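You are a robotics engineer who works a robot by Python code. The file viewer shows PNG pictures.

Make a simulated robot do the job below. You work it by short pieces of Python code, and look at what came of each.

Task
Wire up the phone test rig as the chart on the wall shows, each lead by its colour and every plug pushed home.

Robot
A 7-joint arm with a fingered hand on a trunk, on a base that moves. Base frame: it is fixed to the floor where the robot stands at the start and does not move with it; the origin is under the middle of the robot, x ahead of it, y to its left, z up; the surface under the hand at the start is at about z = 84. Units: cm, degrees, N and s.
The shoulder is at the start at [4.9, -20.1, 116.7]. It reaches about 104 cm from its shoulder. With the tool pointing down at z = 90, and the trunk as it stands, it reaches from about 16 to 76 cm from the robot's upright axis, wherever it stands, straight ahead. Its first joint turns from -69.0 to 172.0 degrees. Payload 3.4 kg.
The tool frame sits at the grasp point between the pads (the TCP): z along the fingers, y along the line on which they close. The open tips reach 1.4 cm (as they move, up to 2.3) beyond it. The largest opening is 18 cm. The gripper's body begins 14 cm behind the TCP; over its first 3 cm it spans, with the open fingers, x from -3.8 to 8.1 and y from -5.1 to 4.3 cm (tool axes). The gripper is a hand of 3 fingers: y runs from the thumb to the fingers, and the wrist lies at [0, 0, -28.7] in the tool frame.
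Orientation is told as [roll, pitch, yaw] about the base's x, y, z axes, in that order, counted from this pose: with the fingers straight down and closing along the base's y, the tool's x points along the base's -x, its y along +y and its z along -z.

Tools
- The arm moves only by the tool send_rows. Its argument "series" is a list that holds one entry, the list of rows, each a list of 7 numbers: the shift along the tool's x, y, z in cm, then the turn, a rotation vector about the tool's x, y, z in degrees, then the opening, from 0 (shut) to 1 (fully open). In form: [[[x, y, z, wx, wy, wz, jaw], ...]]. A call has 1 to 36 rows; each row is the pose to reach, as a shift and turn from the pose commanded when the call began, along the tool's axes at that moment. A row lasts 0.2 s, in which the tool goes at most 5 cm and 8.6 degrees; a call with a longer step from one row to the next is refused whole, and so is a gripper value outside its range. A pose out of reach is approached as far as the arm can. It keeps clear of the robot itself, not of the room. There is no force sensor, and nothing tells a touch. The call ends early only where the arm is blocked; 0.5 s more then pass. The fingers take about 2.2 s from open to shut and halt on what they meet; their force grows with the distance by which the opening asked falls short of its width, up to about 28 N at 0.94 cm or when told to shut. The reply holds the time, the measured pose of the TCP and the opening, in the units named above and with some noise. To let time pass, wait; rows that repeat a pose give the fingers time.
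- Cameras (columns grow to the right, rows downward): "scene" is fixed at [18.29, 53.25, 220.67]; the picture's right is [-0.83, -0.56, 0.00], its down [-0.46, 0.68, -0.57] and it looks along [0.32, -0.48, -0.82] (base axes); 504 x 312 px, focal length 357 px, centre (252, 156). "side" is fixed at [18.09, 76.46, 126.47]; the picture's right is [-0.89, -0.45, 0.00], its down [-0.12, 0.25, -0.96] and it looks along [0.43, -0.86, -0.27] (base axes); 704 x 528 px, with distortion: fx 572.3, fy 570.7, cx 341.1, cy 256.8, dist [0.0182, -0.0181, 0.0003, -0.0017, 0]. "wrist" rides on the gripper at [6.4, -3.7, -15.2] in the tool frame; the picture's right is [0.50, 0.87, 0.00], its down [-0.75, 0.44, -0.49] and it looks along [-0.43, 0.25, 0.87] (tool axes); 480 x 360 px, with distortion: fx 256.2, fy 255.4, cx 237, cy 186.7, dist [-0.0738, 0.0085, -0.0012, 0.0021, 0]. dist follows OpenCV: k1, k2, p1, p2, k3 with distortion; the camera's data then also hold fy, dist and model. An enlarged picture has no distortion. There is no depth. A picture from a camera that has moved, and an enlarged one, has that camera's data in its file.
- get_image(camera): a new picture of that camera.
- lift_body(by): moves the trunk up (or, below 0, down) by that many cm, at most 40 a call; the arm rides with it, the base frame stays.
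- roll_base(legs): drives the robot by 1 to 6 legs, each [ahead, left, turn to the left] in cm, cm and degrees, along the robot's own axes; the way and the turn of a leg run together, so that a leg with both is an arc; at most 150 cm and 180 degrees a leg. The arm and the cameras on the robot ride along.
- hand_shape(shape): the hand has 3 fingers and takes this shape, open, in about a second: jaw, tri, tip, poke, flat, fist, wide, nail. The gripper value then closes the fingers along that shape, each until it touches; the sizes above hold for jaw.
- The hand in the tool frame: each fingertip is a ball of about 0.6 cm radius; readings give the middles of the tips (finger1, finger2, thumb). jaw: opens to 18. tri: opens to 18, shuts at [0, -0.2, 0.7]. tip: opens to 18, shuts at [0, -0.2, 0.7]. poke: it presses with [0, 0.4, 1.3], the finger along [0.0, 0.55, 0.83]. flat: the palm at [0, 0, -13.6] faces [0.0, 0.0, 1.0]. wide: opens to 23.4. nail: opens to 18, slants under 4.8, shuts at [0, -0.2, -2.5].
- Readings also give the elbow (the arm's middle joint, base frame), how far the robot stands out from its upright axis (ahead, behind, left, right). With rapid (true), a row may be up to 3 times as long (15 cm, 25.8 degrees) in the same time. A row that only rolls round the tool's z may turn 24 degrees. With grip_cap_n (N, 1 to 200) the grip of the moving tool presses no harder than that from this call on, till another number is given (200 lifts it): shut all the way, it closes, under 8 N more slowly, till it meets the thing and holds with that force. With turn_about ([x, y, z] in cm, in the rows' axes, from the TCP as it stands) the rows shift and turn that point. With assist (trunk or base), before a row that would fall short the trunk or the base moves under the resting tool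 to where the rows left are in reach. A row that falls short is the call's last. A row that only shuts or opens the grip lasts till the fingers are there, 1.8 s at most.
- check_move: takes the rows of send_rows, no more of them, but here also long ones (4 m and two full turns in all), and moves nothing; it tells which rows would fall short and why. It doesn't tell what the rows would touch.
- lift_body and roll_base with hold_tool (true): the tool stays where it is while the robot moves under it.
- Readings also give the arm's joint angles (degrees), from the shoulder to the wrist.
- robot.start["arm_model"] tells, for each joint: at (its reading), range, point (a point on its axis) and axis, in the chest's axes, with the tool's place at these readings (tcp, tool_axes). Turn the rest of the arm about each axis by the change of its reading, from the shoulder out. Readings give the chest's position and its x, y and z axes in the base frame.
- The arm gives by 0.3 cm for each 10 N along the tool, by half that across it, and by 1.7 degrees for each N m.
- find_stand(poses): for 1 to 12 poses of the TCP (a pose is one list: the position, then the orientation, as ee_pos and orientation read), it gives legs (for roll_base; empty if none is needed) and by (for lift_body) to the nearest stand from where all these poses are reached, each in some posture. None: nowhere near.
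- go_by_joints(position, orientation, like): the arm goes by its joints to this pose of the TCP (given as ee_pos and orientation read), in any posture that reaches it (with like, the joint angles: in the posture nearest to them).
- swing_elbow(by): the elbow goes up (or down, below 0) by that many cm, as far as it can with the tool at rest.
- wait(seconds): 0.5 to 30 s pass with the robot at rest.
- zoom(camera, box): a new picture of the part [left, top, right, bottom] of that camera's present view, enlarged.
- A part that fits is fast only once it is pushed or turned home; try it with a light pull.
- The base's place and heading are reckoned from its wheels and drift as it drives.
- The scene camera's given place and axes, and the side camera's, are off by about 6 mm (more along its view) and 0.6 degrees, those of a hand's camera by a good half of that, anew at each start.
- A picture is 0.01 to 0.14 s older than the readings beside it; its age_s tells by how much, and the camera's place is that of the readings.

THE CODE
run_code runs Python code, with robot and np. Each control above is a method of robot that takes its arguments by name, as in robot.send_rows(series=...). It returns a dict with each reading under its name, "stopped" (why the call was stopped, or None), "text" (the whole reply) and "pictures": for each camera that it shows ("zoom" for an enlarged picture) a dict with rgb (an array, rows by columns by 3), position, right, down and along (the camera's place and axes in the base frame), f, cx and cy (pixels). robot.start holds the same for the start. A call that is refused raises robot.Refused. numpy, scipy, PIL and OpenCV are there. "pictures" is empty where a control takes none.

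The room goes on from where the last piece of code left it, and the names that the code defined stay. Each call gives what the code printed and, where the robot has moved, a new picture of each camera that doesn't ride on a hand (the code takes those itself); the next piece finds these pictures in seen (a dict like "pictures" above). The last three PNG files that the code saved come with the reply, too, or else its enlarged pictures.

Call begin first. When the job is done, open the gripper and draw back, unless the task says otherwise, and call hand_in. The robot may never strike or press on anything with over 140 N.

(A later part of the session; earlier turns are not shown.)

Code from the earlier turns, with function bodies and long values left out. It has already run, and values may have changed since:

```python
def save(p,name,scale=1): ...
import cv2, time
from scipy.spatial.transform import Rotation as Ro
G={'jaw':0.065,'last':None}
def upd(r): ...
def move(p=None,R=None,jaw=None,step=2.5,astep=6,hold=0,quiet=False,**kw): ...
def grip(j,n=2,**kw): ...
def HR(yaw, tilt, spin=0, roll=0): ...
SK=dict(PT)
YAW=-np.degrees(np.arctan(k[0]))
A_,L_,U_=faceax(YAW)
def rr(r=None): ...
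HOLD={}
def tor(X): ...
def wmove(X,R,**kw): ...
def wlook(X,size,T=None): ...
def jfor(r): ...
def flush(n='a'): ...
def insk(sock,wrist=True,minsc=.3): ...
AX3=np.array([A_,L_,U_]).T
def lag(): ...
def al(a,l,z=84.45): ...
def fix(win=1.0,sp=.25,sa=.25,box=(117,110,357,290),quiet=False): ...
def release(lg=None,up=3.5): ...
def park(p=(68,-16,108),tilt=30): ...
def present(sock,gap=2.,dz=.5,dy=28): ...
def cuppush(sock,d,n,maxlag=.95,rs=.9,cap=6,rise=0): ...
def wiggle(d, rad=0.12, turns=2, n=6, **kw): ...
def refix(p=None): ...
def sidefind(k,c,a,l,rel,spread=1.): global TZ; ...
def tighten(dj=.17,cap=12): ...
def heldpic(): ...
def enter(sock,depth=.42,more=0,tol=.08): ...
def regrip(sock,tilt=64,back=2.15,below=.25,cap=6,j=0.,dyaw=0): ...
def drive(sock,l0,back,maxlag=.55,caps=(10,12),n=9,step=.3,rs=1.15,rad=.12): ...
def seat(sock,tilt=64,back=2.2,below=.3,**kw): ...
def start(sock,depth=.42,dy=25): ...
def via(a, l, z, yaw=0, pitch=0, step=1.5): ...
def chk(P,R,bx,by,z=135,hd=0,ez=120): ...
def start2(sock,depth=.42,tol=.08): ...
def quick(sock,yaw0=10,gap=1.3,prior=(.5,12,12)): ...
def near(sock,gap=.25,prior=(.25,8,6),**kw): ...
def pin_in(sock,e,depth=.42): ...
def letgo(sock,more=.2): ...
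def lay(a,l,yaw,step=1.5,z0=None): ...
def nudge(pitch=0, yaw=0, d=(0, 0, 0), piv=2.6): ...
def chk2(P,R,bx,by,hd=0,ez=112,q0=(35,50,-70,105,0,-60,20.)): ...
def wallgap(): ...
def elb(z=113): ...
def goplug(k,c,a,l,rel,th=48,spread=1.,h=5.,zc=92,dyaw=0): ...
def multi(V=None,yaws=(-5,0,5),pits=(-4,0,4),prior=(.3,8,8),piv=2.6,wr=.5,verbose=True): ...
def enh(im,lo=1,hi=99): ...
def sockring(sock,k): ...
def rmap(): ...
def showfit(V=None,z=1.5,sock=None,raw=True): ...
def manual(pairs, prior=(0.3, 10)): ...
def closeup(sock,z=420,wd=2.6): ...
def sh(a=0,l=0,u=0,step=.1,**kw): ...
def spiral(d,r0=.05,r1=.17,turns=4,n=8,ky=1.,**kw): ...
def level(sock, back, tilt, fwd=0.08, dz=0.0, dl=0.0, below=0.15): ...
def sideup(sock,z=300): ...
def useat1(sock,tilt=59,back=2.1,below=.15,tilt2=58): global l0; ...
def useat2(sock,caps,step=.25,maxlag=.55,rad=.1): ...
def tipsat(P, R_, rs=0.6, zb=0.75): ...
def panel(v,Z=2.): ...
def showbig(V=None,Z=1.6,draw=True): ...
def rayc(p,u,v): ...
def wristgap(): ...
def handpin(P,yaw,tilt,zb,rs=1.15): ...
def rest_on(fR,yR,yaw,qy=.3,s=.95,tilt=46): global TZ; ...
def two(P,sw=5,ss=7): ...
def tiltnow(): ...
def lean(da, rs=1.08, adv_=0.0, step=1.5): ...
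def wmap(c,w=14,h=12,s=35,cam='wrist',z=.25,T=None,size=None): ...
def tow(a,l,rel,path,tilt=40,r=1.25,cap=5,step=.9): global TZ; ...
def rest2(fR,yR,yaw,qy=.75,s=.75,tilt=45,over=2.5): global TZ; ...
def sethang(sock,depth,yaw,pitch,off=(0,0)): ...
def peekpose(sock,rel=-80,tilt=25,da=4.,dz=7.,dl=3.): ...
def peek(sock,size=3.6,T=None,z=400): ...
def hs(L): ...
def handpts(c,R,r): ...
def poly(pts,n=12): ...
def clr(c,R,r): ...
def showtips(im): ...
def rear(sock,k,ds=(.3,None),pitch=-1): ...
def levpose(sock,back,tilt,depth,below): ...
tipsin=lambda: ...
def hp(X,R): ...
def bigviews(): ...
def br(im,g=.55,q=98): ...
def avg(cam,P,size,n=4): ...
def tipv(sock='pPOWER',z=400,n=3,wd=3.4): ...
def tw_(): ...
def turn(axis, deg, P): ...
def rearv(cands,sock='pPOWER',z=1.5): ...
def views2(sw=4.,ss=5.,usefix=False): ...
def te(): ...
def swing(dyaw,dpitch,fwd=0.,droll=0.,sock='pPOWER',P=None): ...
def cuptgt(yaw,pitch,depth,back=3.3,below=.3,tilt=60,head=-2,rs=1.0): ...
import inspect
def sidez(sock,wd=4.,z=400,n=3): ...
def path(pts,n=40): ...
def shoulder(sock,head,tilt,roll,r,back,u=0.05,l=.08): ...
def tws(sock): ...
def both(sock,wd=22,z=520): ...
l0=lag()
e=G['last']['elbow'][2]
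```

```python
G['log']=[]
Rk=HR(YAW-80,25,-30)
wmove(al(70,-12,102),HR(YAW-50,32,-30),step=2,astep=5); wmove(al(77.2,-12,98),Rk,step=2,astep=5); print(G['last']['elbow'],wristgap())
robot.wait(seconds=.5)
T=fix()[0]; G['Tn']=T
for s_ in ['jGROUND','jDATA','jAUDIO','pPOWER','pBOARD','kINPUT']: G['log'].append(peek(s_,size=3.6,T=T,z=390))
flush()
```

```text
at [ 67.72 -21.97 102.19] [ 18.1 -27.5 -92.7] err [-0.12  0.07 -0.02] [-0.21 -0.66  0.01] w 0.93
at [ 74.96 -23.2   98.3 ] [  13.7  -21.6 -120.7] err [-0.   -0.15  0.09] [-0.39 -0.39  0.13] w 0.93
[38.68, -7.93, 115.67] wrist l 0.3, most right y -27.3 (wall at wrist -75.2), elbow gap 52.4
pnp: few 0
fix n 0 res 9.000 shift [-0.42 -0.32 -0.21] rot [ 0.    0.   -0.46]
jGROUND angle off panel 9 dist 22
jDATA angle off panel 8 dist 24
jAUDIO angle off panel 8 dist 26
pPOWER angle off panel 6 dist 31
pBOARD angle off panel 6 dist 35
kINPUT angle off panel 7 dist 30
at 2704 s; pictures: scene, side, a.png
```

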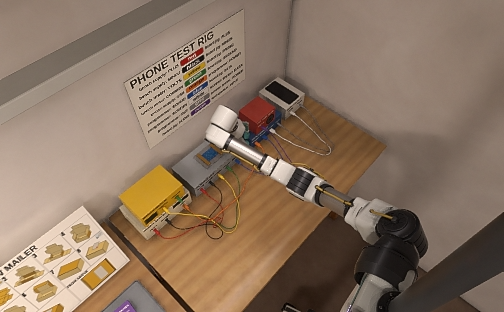

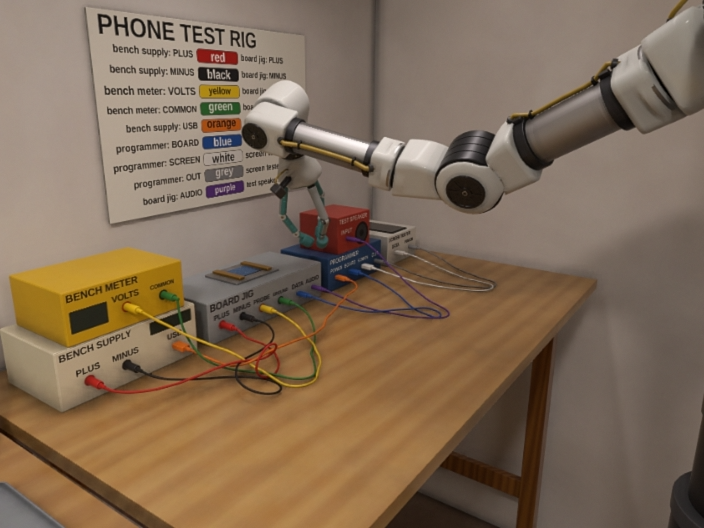

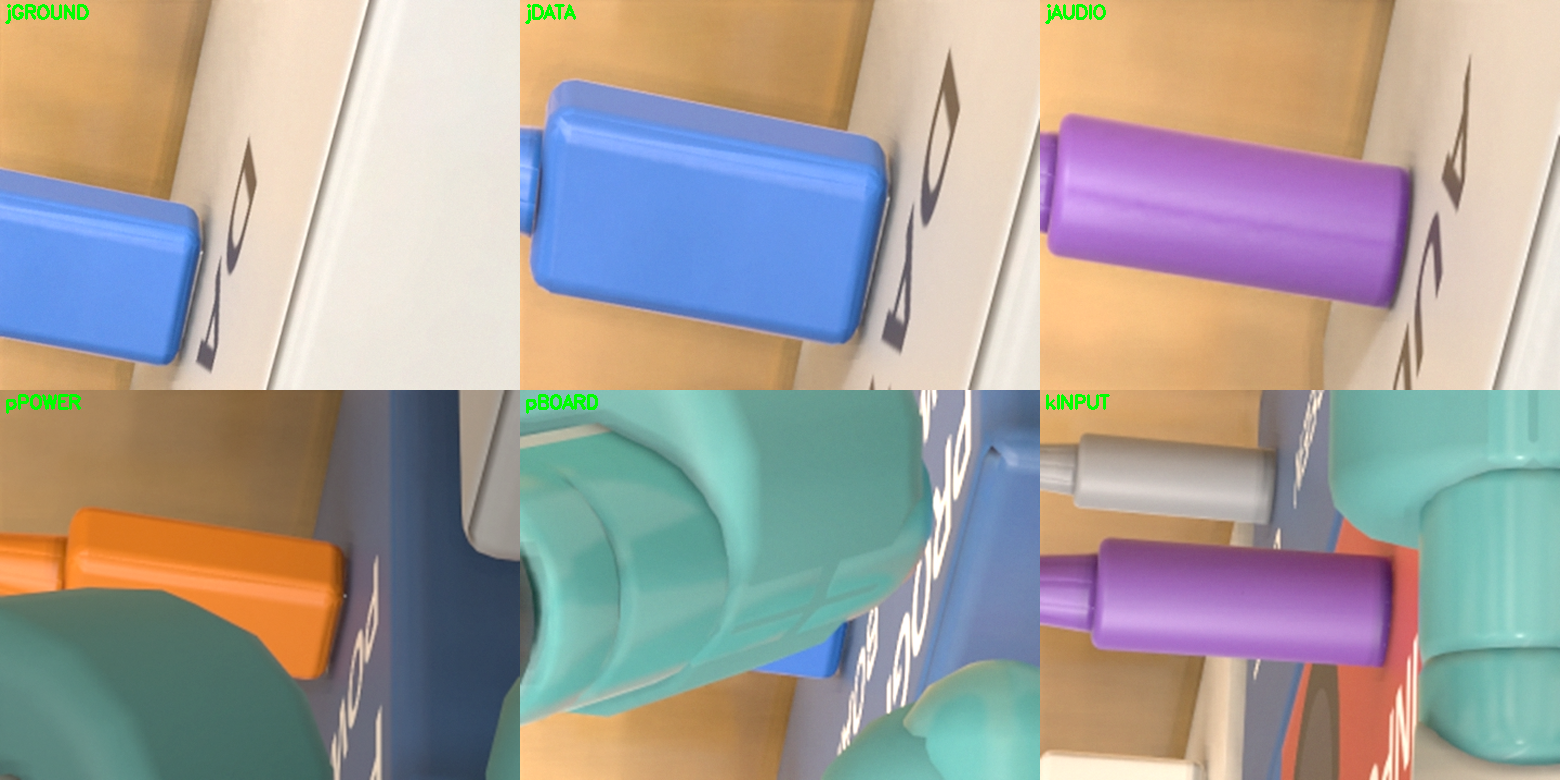

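```python
G['log']=[]
wmove(al(77.5,-12,102.5),Rk,step=2); wmove(al(79,-24,102.5),Rk,step=2); print(G['last']['elbow'],wristgap())
for s_ in ['jAUDIO','pPOWER','pBOARD']: G['log'].append(peek(s_,size=3.6,z=390))
def chkto(X,R):
    p=tor(X); Rr=G['T'][0].T@R; row=[*map(float,G['R'].T@(p-G['p'])),*map(float,Ro.from_matrix(G['R'].T@Rr).as_rotvec(degrees=True)),float(G['jaw'])]
    print(robot.check_move(series=[[row]])['text'][:400])
chkto(al(79,-33,102.5),Rk); chkto(al(79,-42,102.5),Rk); chkto(al(79,-46,101),HR(YAW-70,35,-30))
flush()
```

```text
at [ 75.19 -22.97 102.77] [  13.8  -21.4 -120.6] err [-0.07  0.13  0.06] [-0.26 -0.58  0.26] w 0.93
at [ 74.89 -35.19 102.8 ] [  13.8  -21.7 -120.6] err [-0.16 -0.    0.09] [-0.52 -0.42  0.27] w 0.93
[39.76, -12.55, 120.72] wrist l -11.5, most right y -39.5 (wall at wrist -75.2), elbow gap 48.0
jAUDIO angle off panel 4 dist 26
pPOWER angle off panel 3 dist 28
pBOARD angle off panel 3 dist 31
every row is in reach
fingertips at the last pose, as now bent (base frame): [[74.5, -43.8, 102.0], [73.6, -45.3, 102.7], [72.6, -43.9, 101.9]]
would fall short: row 1 (row 1: the arm is stretched; short by 6.5 cm and 0.0 degrees; the last pose is in reach with the trunk moved by -30.0 cm; with assist the robot looks for a place from which the rows are in reach)
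fingertips at the last pose, as now bent (base frame): [[73.3, -52.7, 102.0], [72.3, -54.2, 102.7], [71.3, -52.8, 102.0]]
every row is in reach
fingertips at the last pose, as now bent (base frame): [[72.7, -56.7, 100.5], [72.0, -58.2, 101.5], [70.7, -57.1, 100.5]]
at 2708 s; pictures: scene, side, a.png
```

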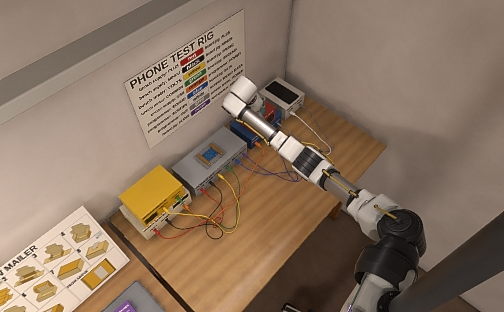

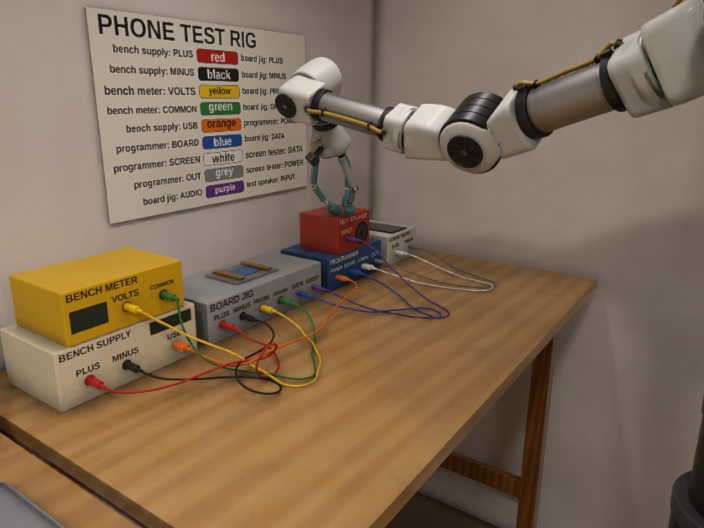

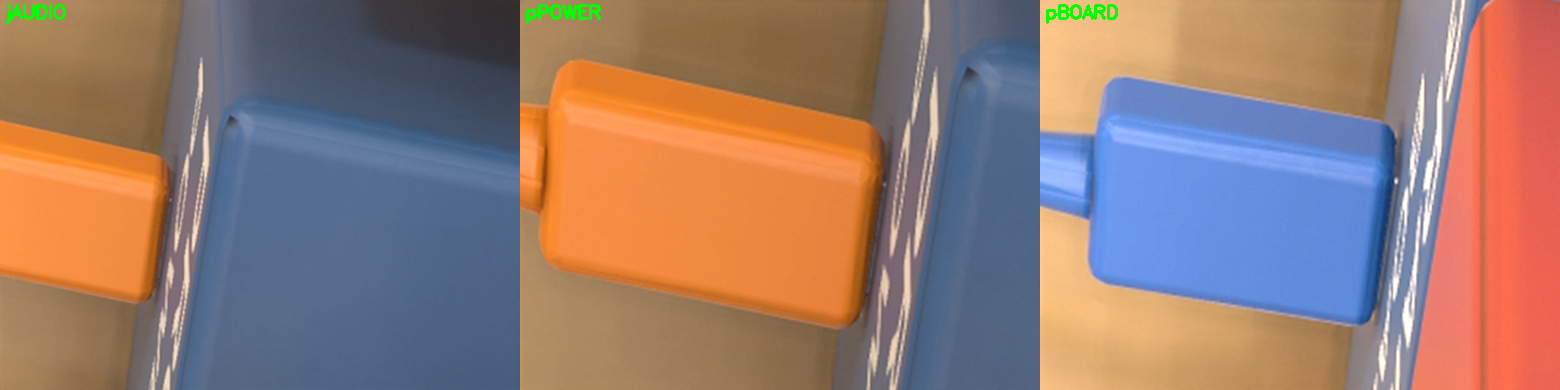

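```python
G['log']=[]
wmove(al(79,-33,102.5),Rk,step=2); print(G['last']['elbow'],wristgap())
for s_ in ['kINPUT','pSCREEN','pOUT']: G['log'].append(peek(s_,size=3.6,z=390))
chkto(al(79,-46,101),HR(YAW-76,38,-30)); chkto(al(79.5,-45,98),HR(YAW-78,38,-30)); chkto(al(79,-40,102.5),HR(YAW-78,38,-30))
flush()
```

```text
at [ 73.85 -44.34 102.78] [  13.7  -21.6 -120.8] err [ 0.07 -0.24  0.07] [-0.39 -0.39  0.03] w 0.93
[40.77, -14.29, 126.68] wrist l -20.8, most right y -48.5 (wall at wrist -75.1), elbow gap 46.4
kINPUT angle off panel 4 dist 19
pSCREEN angle off panel 3 dist 29
pOUT angle off panel 3 dist 31
would fall short: row 1 (row 1: the arm is stretched; short by 2.3 cm and 2.0 degrees; the last pose is in reach with the trunk moved by -5.0 cm; with assist the robot looks for a place from which the rows are in reach)
fingertips at the last pose, as now bent (base frame): [[72.7, -56.8, 100.5], [71.9, -58.2, 101.5], [70.7, -57.0, 100.5]]
would fall short: row 1 (row 1: the arm is stretched; short by 6.1 cm and 6.0 degrees; the last pose is in reach with the trunk moved by -10.0 cm; with assist the robot looks for a place from which the rows are in reach)
fingertips at the last pose, as now bent (base frame): [[73.4, -56.0, 97.5], [72.5, -57.3, 98.5], [71.4, -56.1, 97.5]]
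every row is in reach
fingertips at the last pose, as now bent (base frame): [[73.5, -50.9, 102.0], [72.7, -52.2, 103.0], [71.6, -51.0, 102.0]]
at 2710 s; pictures: scene, side, a.png
```

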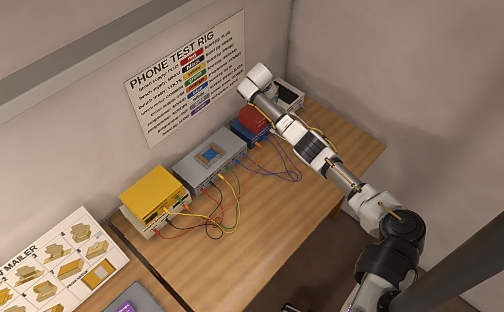

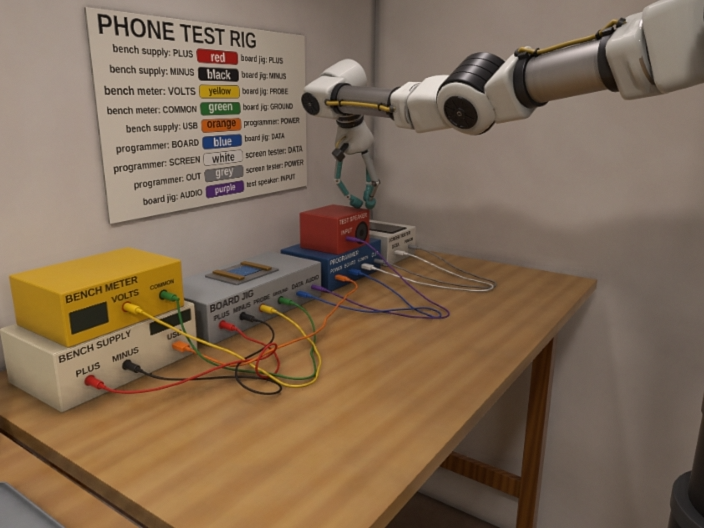

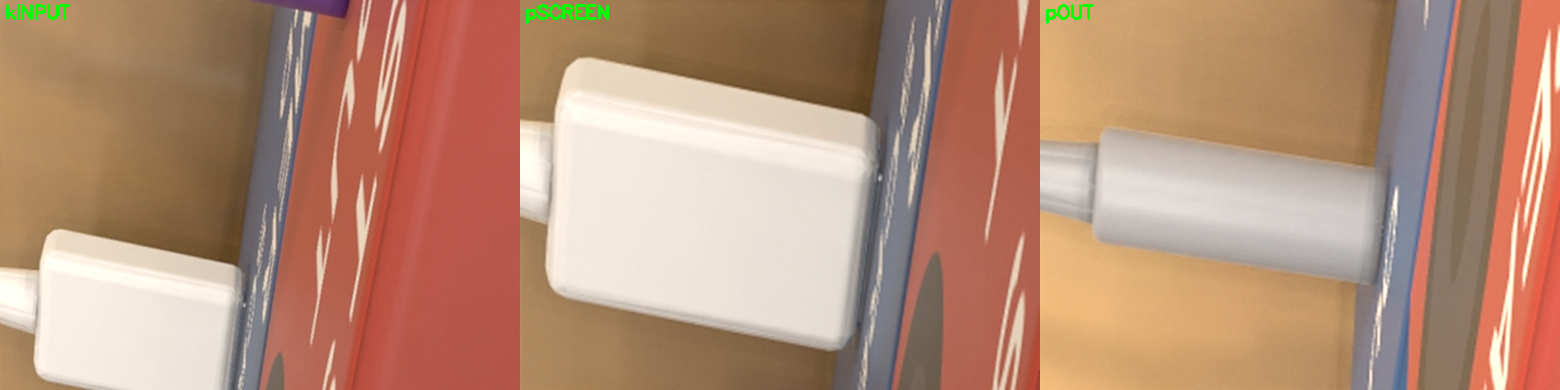

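```python
G['log']=[]
wmove(al(79,-33,102.5),HR(YAW-78,38,-30),step=2,astep=4); wmove(al(79,-40,102.5),HR(YAW-78,38,-30),step=2); print(G['last']['elbow'],wristgap())
for s_ in ['pOUT','tDATA','tPOWER']: G['log'].append(peek(s_,size=3.6,z=390))
wmove(al(79,-28,102.5),HR(YAW-78,38,-30),step=2); wmove(al(79,-17,102.5),Rk,step=2,astep=4)
for s_ in ['kINPUT','jDATA','jAUDIO']: G['log'].append(peek(s_,size=3.6,z=390))
print(G['last']['elbow']); flush()
```

```text
at [ 73.51 -44.16 102.79] [  22.1  -32.1 -122.9] err [-0.27 -0.06  0.08] [-0.25 -0.61 -0.15] w 0.93
at [ 72.62 -50.96 103.01] [  22.1  -32.1 -123. ] err [-0.17  0.07  0.3 ] [-0.25 -0.61 -0.25] w 0.93
[38.45, -16.14, 123.01] wrist l -22.2, most right y -54.5 (wall at wrist -74.8), elbow gap 44.3
pOUT angle off panel 6 dist 26
tDATA angle off panel 5 dist 32
tPOWER angle off panel 4 dist 37
at [ 74.35 -38.98 102.87] [  22.1  -32.1 -123. ] err [-0.14  0.17  0.16] [-0.25 -0.61 -0.25] w 0.93
at [ 75.88 -28.23 102.79] [  13.8  -21.4 -120.9] err [-0.16  0.03  0.08] [-0.26 -0.58 -0.04] w 0.93
kINPUT angle off panel 4 dist 28
jDATA angle off panel 4 dist 27
jAUDIO angle off panel 4 dist 28
[40.31, -9.54, 119.62]
at 2718 s; pictures: scene, side, a.png
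```

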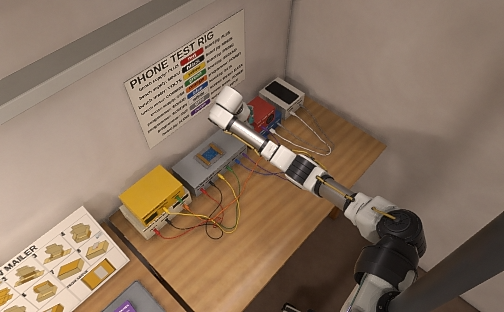

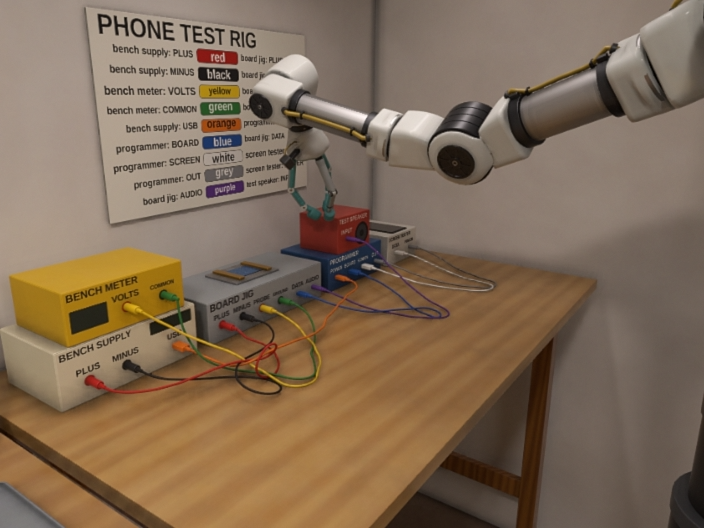

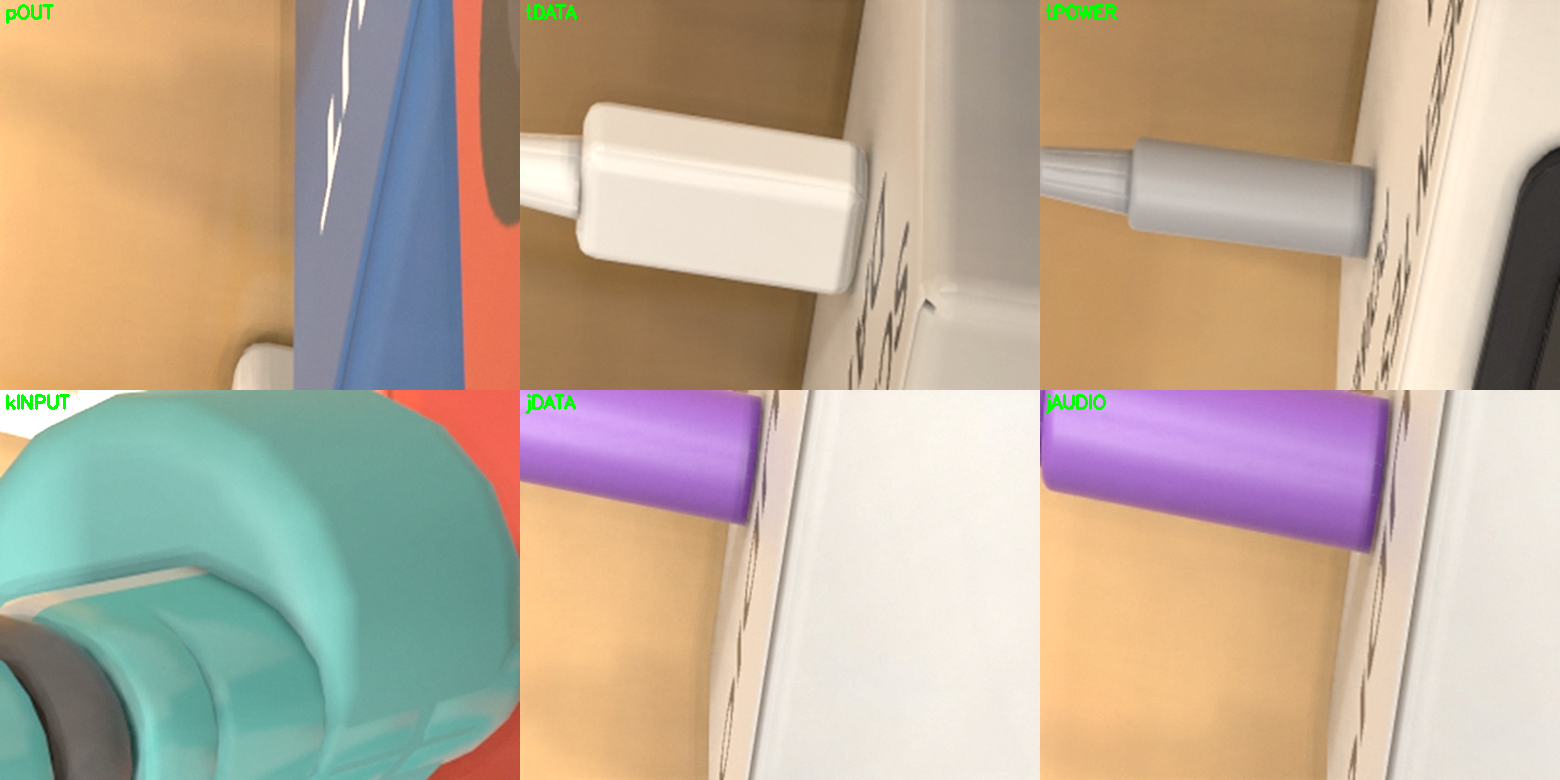

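```python
G['log']=[]
wmove(al(79,-13,102.5),Rk,step=2); wmove(al(79,-8,99),Rk,step=2); G['log'].append(peek('jDATA',size=3.6,z=390)); G['log'].append(peek('kINPUT',size=3.6,z=390))
wmove(al(79,0,99),Rk,step=2)
for s_ in ['jGROUND','jPROBE']: G['log'].append(peek(s_,size=3.6,z=390))
print(G['last']['elbow'])
wmove(al(79,10,99),Rk,step=2)
for s_ in ['jMINUS','jPLUS']: G['log'].append(peek(s_,size=3.6,z=390))
print(G['last']['elbow']); flush()
```

```text
at [ 76.48 -24.31 102.82] [  13.9  -21.4 -120.9] err [-0.12 -0.01  0.11] [-0.31 -0.66  0.  ] w 0.93
at [ 77.25 -19.24  99.12] [  13.9  -21.4 -120.9] err [-0.06  0.11 -0.09] [-0.31 -0.66  0.  ] w 0.93
jDATA angle off panel 4 dist 26
kINPUT angle off panel 3 dist 34
at [ 78.38 -11.4   99.06] [  13.9  -21.4 -120.9] err [-0.06  0.03 -0.15] [-0.31 -0.66  0.  ] w 0.93
jGROUND angle off panel 4 dist 27
jPROBE angle off panel 4 dist 25
[41.61, -0.2, 118.18]
at [79.84 -1.63 99.03] [  13.8  -21.4 -120.9] err [-0.01 -0.1  -0.18] [-0.26 -0.58 -0.04] w 0.93
jMINUS angle off panel 3 dist 27
jPLUS angle off panel 4 dist 25
[42.9, 6.21, 121.35]
at 2724 s; pictures: scene, side, a.png
```

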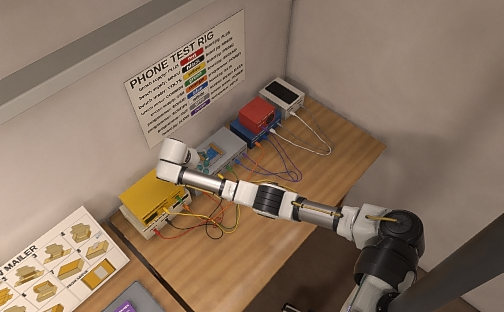

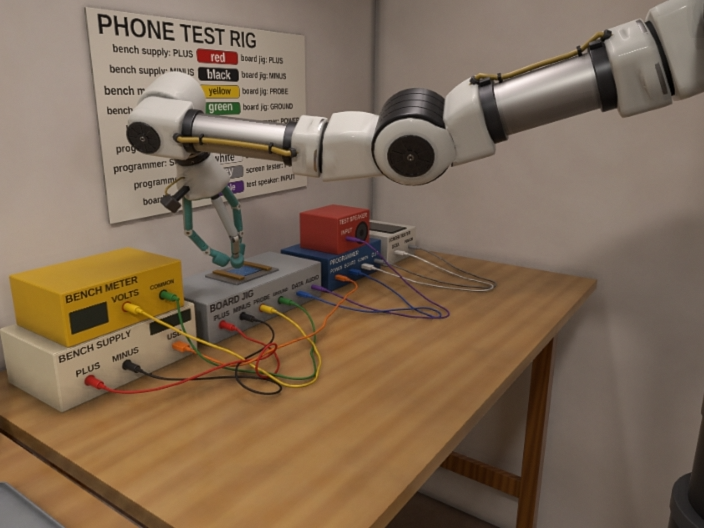

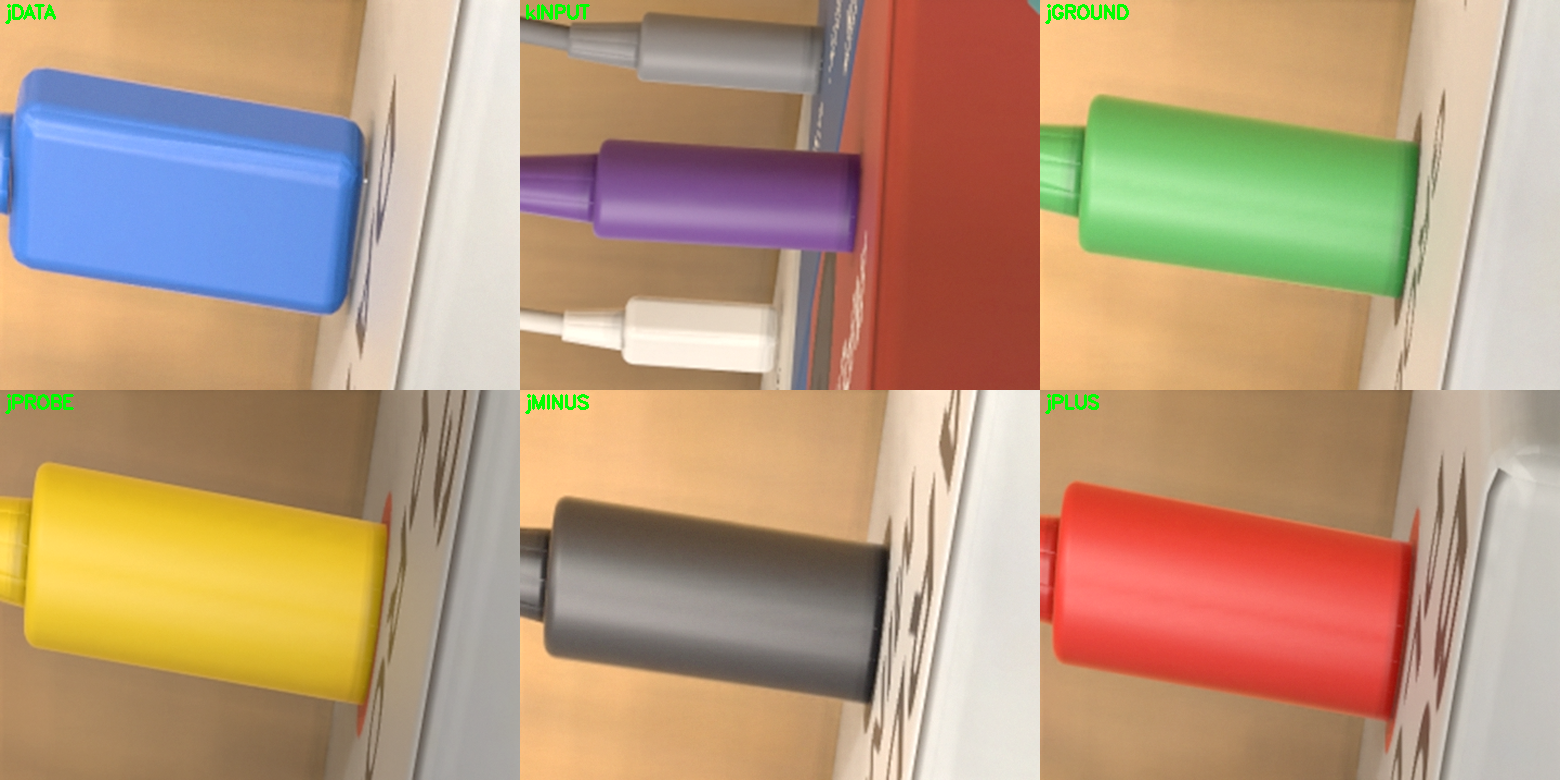

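```python
wmove(al(79,8,104),Rk,step=2)
for X,R in [(al(79,20,103.5),Rk),(al(79,28,103.5),Rk),(al(79,35,103.5),Rk),(al(79,28,103.5),HR(YAW-70,25,-30)),(al(79,35,103.5),HR(YAW-70,25,-30)),(al(79,25,103.5),HR(YAW+80,25,-30)),(al(79,42,103.5),HR(YAW+80,25,-30))]:
    print((X@AX3).round(0),end=' '); chkto(X,R)
print(G['last']['text'])
```

```text
at [ 79.41  -3.6  103.93] [  13.9  -21.5 -120.9] err [-0.16 -0.09 -0.28] [-0.4 -0.6  0. ] w 0.93
[ 79.  20. 104.] would fall short: row 1 (row 1: the arm is stretched; short by 1.5 cm and 0.0 degrees; the last pose is in reach with the trunk moved by -5.0 cm; with assist the robot looks for a place from which the rows are in reach)
fingertips at the last pose, as now bent (base frame): [[82.1, 8.7, 102.6], [81.2, 7.2, 103.3], [80.1, 8.6, 102.6]]
[ 79.  28. 104.] would fall short: row 1 (row 1: the arm is stretched; short by 9.5 cm and 0.0 degrees; no clear posture reaches the last pose from here; it does with the base 10.0 cm ahead and 0.0 to the left; it does with the tool turned by [26.0, -13.0, 7.0] degrees about the base axes; with assist the robot looks for a place from which the rows are in reach)
fingertips at the last pose, as now bent (base frame
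[ 79.  35. 104.] would fall short: row 1 (row 1: the arm is stretched; short by 16.4 cm and 0.0 degrees; no clear posture reaches the last pose from here; it does with the base 20.0 cm ahead and 0.0 to the left; it does with the tool turned by [8.0, -26.0, 13.0] degrees about the base axes; with assist the robot looks for a place from which the rows are in reach)
fingertips at the last pose, as now bent (base fram
[ 79.  28. 104.] would fall short: row 1 (row 1: the arm is stretched; short by 4.8 cm and 2.0 degrees; the last pose is in reach with the trunk moved by -20.0 cm; with assist the robot looks for a place from which the rows are in reach)
fingertips at the last pose, as now bent (base frame): [[83.1, 16.7, 102.6], [82.5, 15.1, 103.3], [81.2, 16.3, 102.6]]
[ 79.  35. 104.] would fall short: row 1 (row 1: the arm is stretched; short by 12.6 cm and 4.0 degrees; no clear posture reaches the last pose from here; it does with the base 7.1 cm ahead and 7.1 to the left and the trunk moved by -15.0; it does with the tool turned by [13.0, -24.0, 13.0] degrees about the base axes; with assist the robot looks for a place from which the rows are in reach)
fingertips at the last
[ 79.  25. 104.] every row is in reach
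fingertips at the last pose, as now bent (base frame): [[80.9, 13.4, 102.6], [82.2, 14.5, 103.3], [82.8, 12.8, 102.6]]
[ 79.  42. 104.] every row is in reach
fingertips at the last pose, as now bent (base frame): [[83.3, 30.2, 102.5], [84.7, 31.3, 103.2], [85.2, 29.6, 102.5]]
clock: 2725.1
ee_pos: [79.41, -3.6, 103.93]
orientation: [13.9, -21.5, -120.9]
gripper_width: 0.93
shape: jaw
fingertips: [[1.04, 0.43, 0.65], [-0.9, 0.43, 0.72], [-0.05, -1.23, 0.74]]
joint angles: [66.9, -0.1, -28.5, 41.0, 0.8, -108.8, 40.5]
elbow: [43.14, 4.62, 121.94]
joints allow a turn about the tool's z of: [140.0, -230.0]
trunk travel left (down, up): [-45.2, 9.1]
robot x, y, heading: [4.37, 22.45, 0.7]
stands out: [80.5, 28.6, 26.5, 30.3]
chest position: [5.11, 22.23, 134.72]
chest axes: [[0.9999, 0.0117, -0.0084], [-0.0117, 0.9999, 0.0025], [0.0084, -0.0024, 1.0]]
at 2725 s; pictures: scene, side
```

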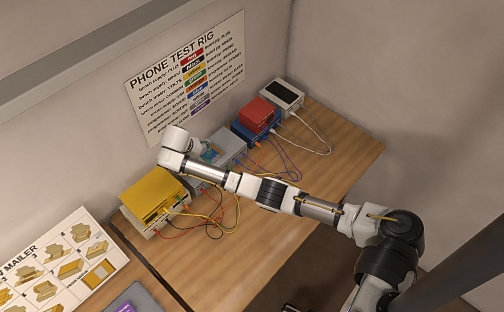

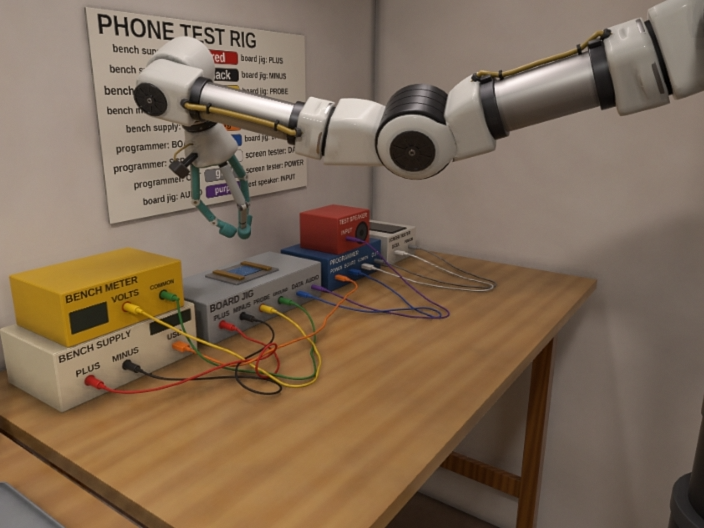

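```python
G['log']=[]
for a_,l_,h_ in[(75,12,-40),(74,16,0),(75,21,40)]: wmove(al(a_,l_,106),HR(YAW+h_,25,-30),step=2,astep=6,quiet=True)
Rl=HR(YAW+80,25,-30); wmove(al(79,27,103.5),Rl,step=2,astep=6); print(G['last']['elbow'])
for s_ in ['sUSB','mCOMMON']: G['log'].append(peek(s_,size=3.6,z=390))
wmove(al(79,33,103.5),Rl,step=2); 
for s_ in ['mVOLTS','sMINUS']: G['log'].append(peek(s_,size=3.6,z=390))
wmove(al(79,40,103.5),Rl,step=2); 
for s_ in ['sMINUS','sPLUS']: G['log'].append(peek(s_,size=3.6,z=390))
print(G['last']['elbow']); flush()
```

```text
at [ 82.06  15.37 103.42] [ 12.6 -21.7  39.6] err [-0.19  0.07 -0.29] [-0.23 -0.49  0.02] w 0.93
[42.43, -3.03, 120.89]
sUSB angle off panel 3 dist 29
mCOMMON angle off panel 4 dist 22
at [ 83.07  21.2  103.54] [ 12.5 -21.8  39.5] err [-0.03 -0.04 -0.17] [-0.24 -0.62 -0.11] w 0.93
mVOLTS angle off panel 4 dist 22
sMINUS angle off panel 3 dist 30
at [ 84.04  28.15 103.23] [ 12.5 -21.9  39.5] err [-0.05 -0.02 -0.48] [-0.17 -0.7  -0.11] w 0.93
sMINUS angle off panel 3 dist 28
sPLUS angle off panel 3 dist 30
[44.27, 7.45, 125.74]
at 2737 s; pictures: scene, side, a.png
```

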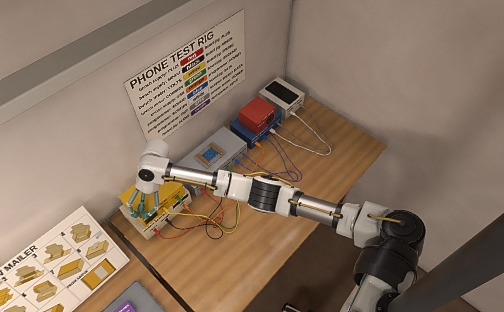

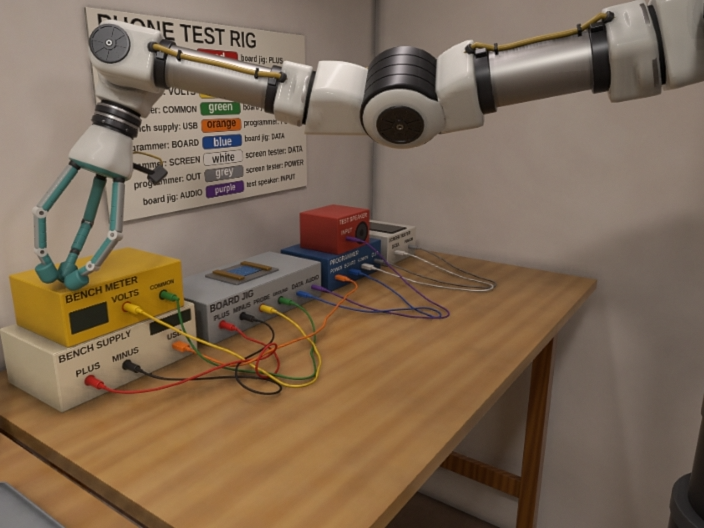

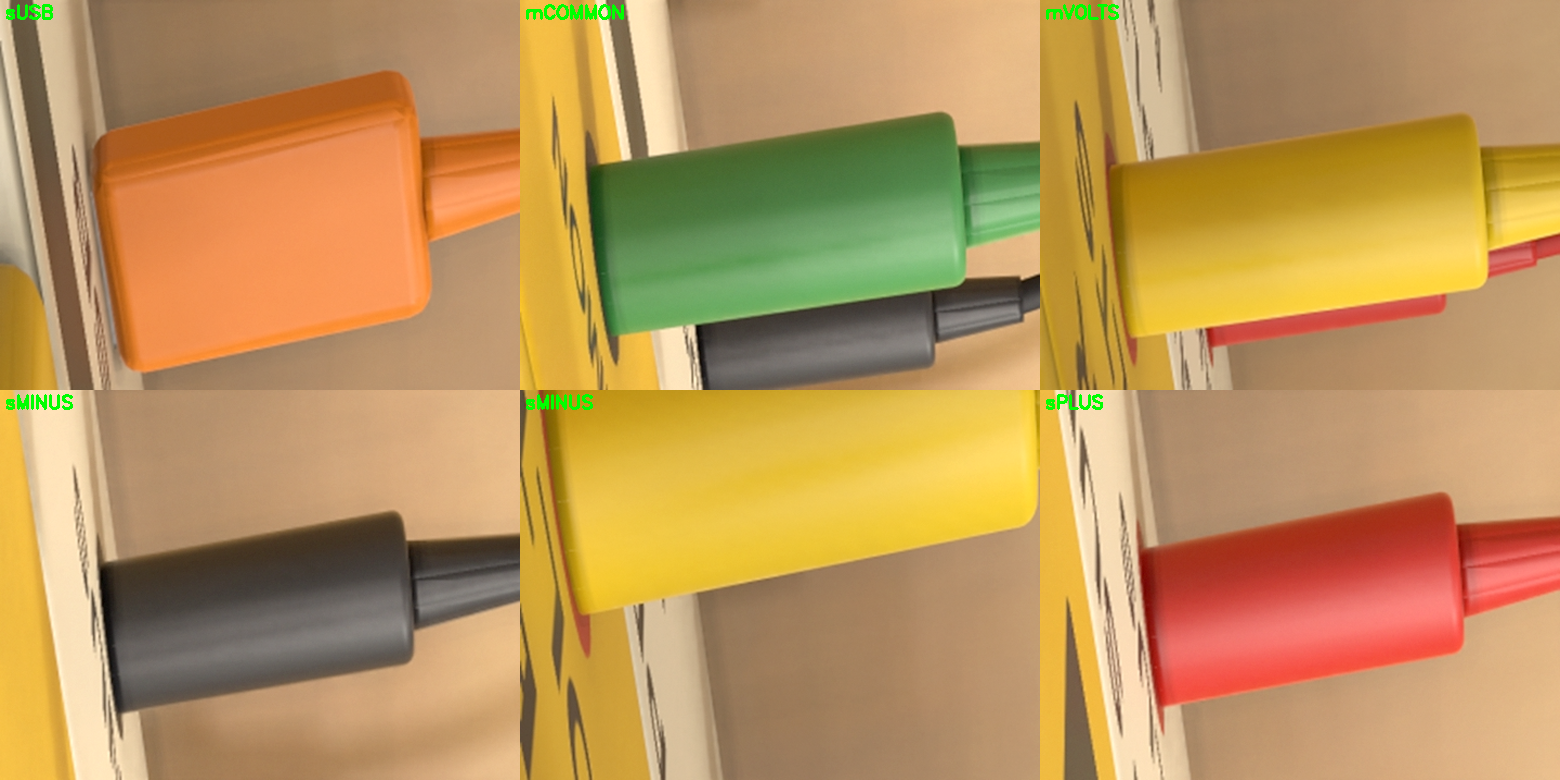

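```python
G['log']=[]
wmove(al(79.3,29,102.5),Rl,step=2); 
def wavg(X,size,n=4,z=520):
    V=[wlook(X,size) for _ in range(n)]; im=np.mean([v['rgb'] for v in V],0).astype('u1'); d=V[0]['position']-X
    print('off %.1f dist %.0f px/cm %.0f'%(np.degrees(np.arcsin(-d@A_/np.linalg.norm(d))),np.linalg.norm(d),V[0]['f']/(-d@V[0]['along'])*z/im.shape[0]))
    return cv2.resize(br(im),(z*4//3,z),interpolation=cv2.INTER_CUBIC)
G['log'].append(wavg(SK['sUSB']-A_*.2,2.6))
a=avg('side',SK['sUSB']-A_*1.,4.5,4); G['log'].append(cv2.resize(br(a['rgb']),(693,520),interpolation=cv2.INTER_CUBIC))
flush()
```

```text
at [ 82.59  17.52 102.67] [ 12.6 -22.1  39.5] err [-0.24  0.28 -0.04] [ 0.02 -0.8  -0.08] w 0.93
off 2.4 dist 27 px/cm 181
at 2739 s; pictures: scene, side, a.png
```

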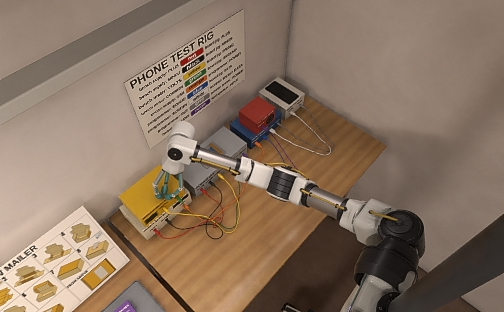

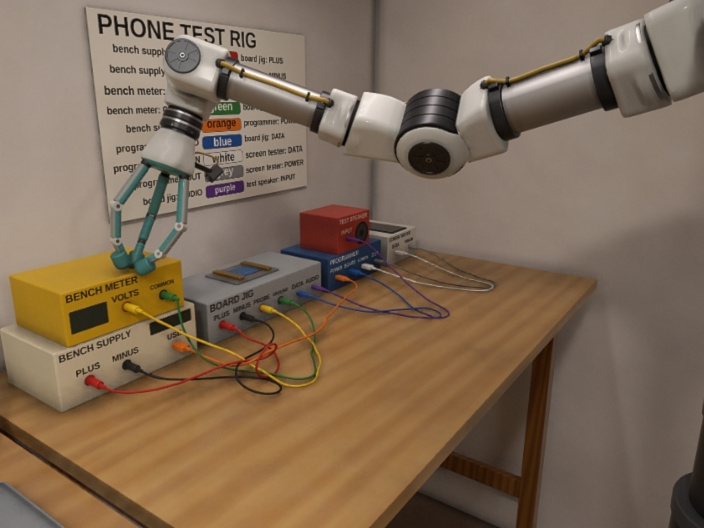

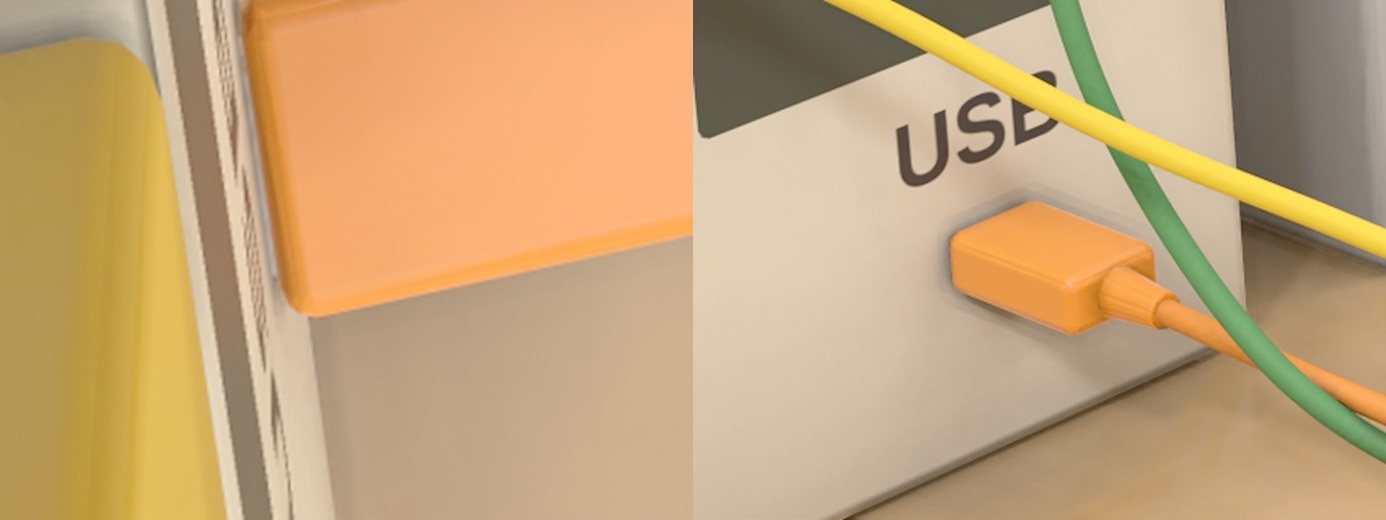

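```python
wmove(al(76,25,108),Rl,step=2,quiet=True)
wmove(al(66,20,110),HR(YAW+40,25,-30),step=2.5,astep=6,quiet=True); wmove(al(52,12,112),HR(YAW,35,-30),step=2.5,astep=6)
grip(1.,3,grip_cap_n=200); r=robot.wait(seconds=3); print(G['last']['gripper_width'],G['last']['elbow'],G['last']['ee_pos'])
def zz(cam,box,size):
    p=robot.zoom(camera=cam,box=box)['pictures']['zoom']['rgb']; return cv2.resize(br(p),size,interpolation=cv2.INTER_CUBIC)
save(np.hstack([zz('side',[70,0,370,225],(800,600)),zz('side',[0,240,270,442],(800,600))]),'a.png')
save(np.hstack([zz('side',[180,230,380,380],(800,600)),zz('side',[290,190,500,348],(800,600))]),'b.png')
save(zz('scene',[110,70,350,250],(1200,900)),'c.png')
```

```text
!! None [ 2.65  1.29 -0.86] [-0.52  1.56  7.81]
clock: 2745.3
ee_pos: [56.06, 5.56, 111.35]
orientation: [17.7, -28.9, -34.7]
gripper_width: 0.85
shape: jaw
fingertips: [[0.96, 0.61, 0.81], [-0.9, 0.43, 0.72], [-0.06, -1.24, 0.81]]
joint angles: [41.7, 40.2, -43.0, 144.1, 37.4, -115.7, 5.6]
elbow: [29.36, -20.41, 112.97]
out of reach, approached as far as the arm can: row 6 (row 6: joint 4, 6 at its end (1 is at the shoulder); short by 0.9 cm and 2.0 degrees)
joints allow a turn about the tool's z of: [160.0, -180.0]
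trunk travel left (down, up): [-45.2, 9.1]
robot x, y, heading: [4.37, 22.45, 0.7]
stands out: [54.4, 28.7, 26.5, 52.1]
chest position: [4.88, 22.01, 134.68]
chest axes: [[0.9999, 0.0116, -0.0067], [-0.0116, 0.9999, 0.0039], [0.0067, -0.0039, 1.0]]
Traceback (most recent call last):
  File "code541", line 2, in <module>
    wmove(al(66,20,110),HR(YAW+40,25,-30),step=2.5,astep=6,quiet=True); wmove(al(52,12,112),HR(YAW,35,-30),step=2.5,astep=6)
                                                                        ~~~~~^^^^^^^^^^^^^^^^^^^^^^^^^^^^^^^^^^^^^^^^^^^^^^^
  File "code33", line 4, in wmove
    def wmove(X,R,**kw): return move(tor(X),G['T'][0].T@R,**kw)
                                ~~~~^^^^^^^^^^^^^^^^^^^^^^^^^^^
  File "code6", line 34, in move
    print('!!',r['stopped'],e,ea); print(r['text']); sync(); raise RuntimeError('move stopped')
                                                             ^^^^^^^^^^^^^^^^^^^^^^^^^^^^^^^^^^
RuntimeError: move stopped
at 2747 s; pictures: scene, side
```

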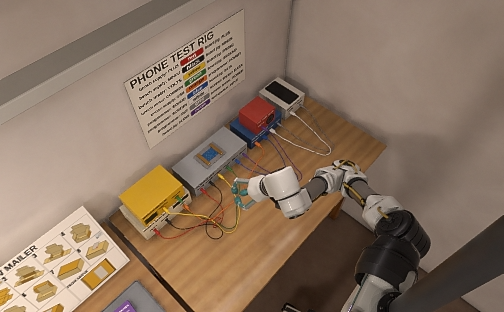

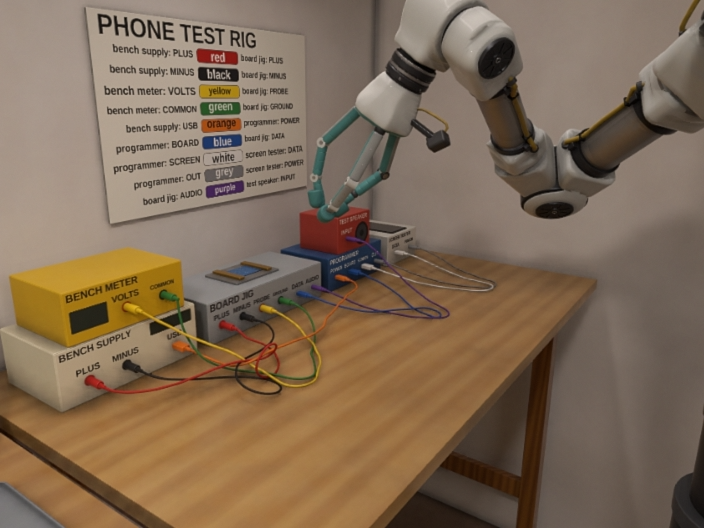

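```python
grip(1.,3,grip_cap_n=200); upd(robot.wait(seconds=3)); print(G['last']['gripper_width'],G['last']['elbow'],G['last']['ee_pos'])
def zz(cam,box,size):
    p=robot.zoom(camera=cam,box=box)['pictures']['zoom']['rgb']; return cv2.resize(br(p),size,interpolation=cv2.INTER_CUBIC)
save(np.hstack([zz('side',[70,0,370,225],(800,600)),zz('side',[0,240,270,442],(800,600))]),'a.png')
save(np.hstack([zz('side',[180,230,380,380],(800,600)),zz('side',[290,190,500,348],(800,600))]),'b.png')
save(zz('scene',[110,70,350,250],(1200,900)),'c.png')
```

```text
17.99 [29.18, -20.37, 112.7] [56.08, 5.57, 111.36]
at 2752 s; pictures: scene, side, a.png, b.png, c.png
```

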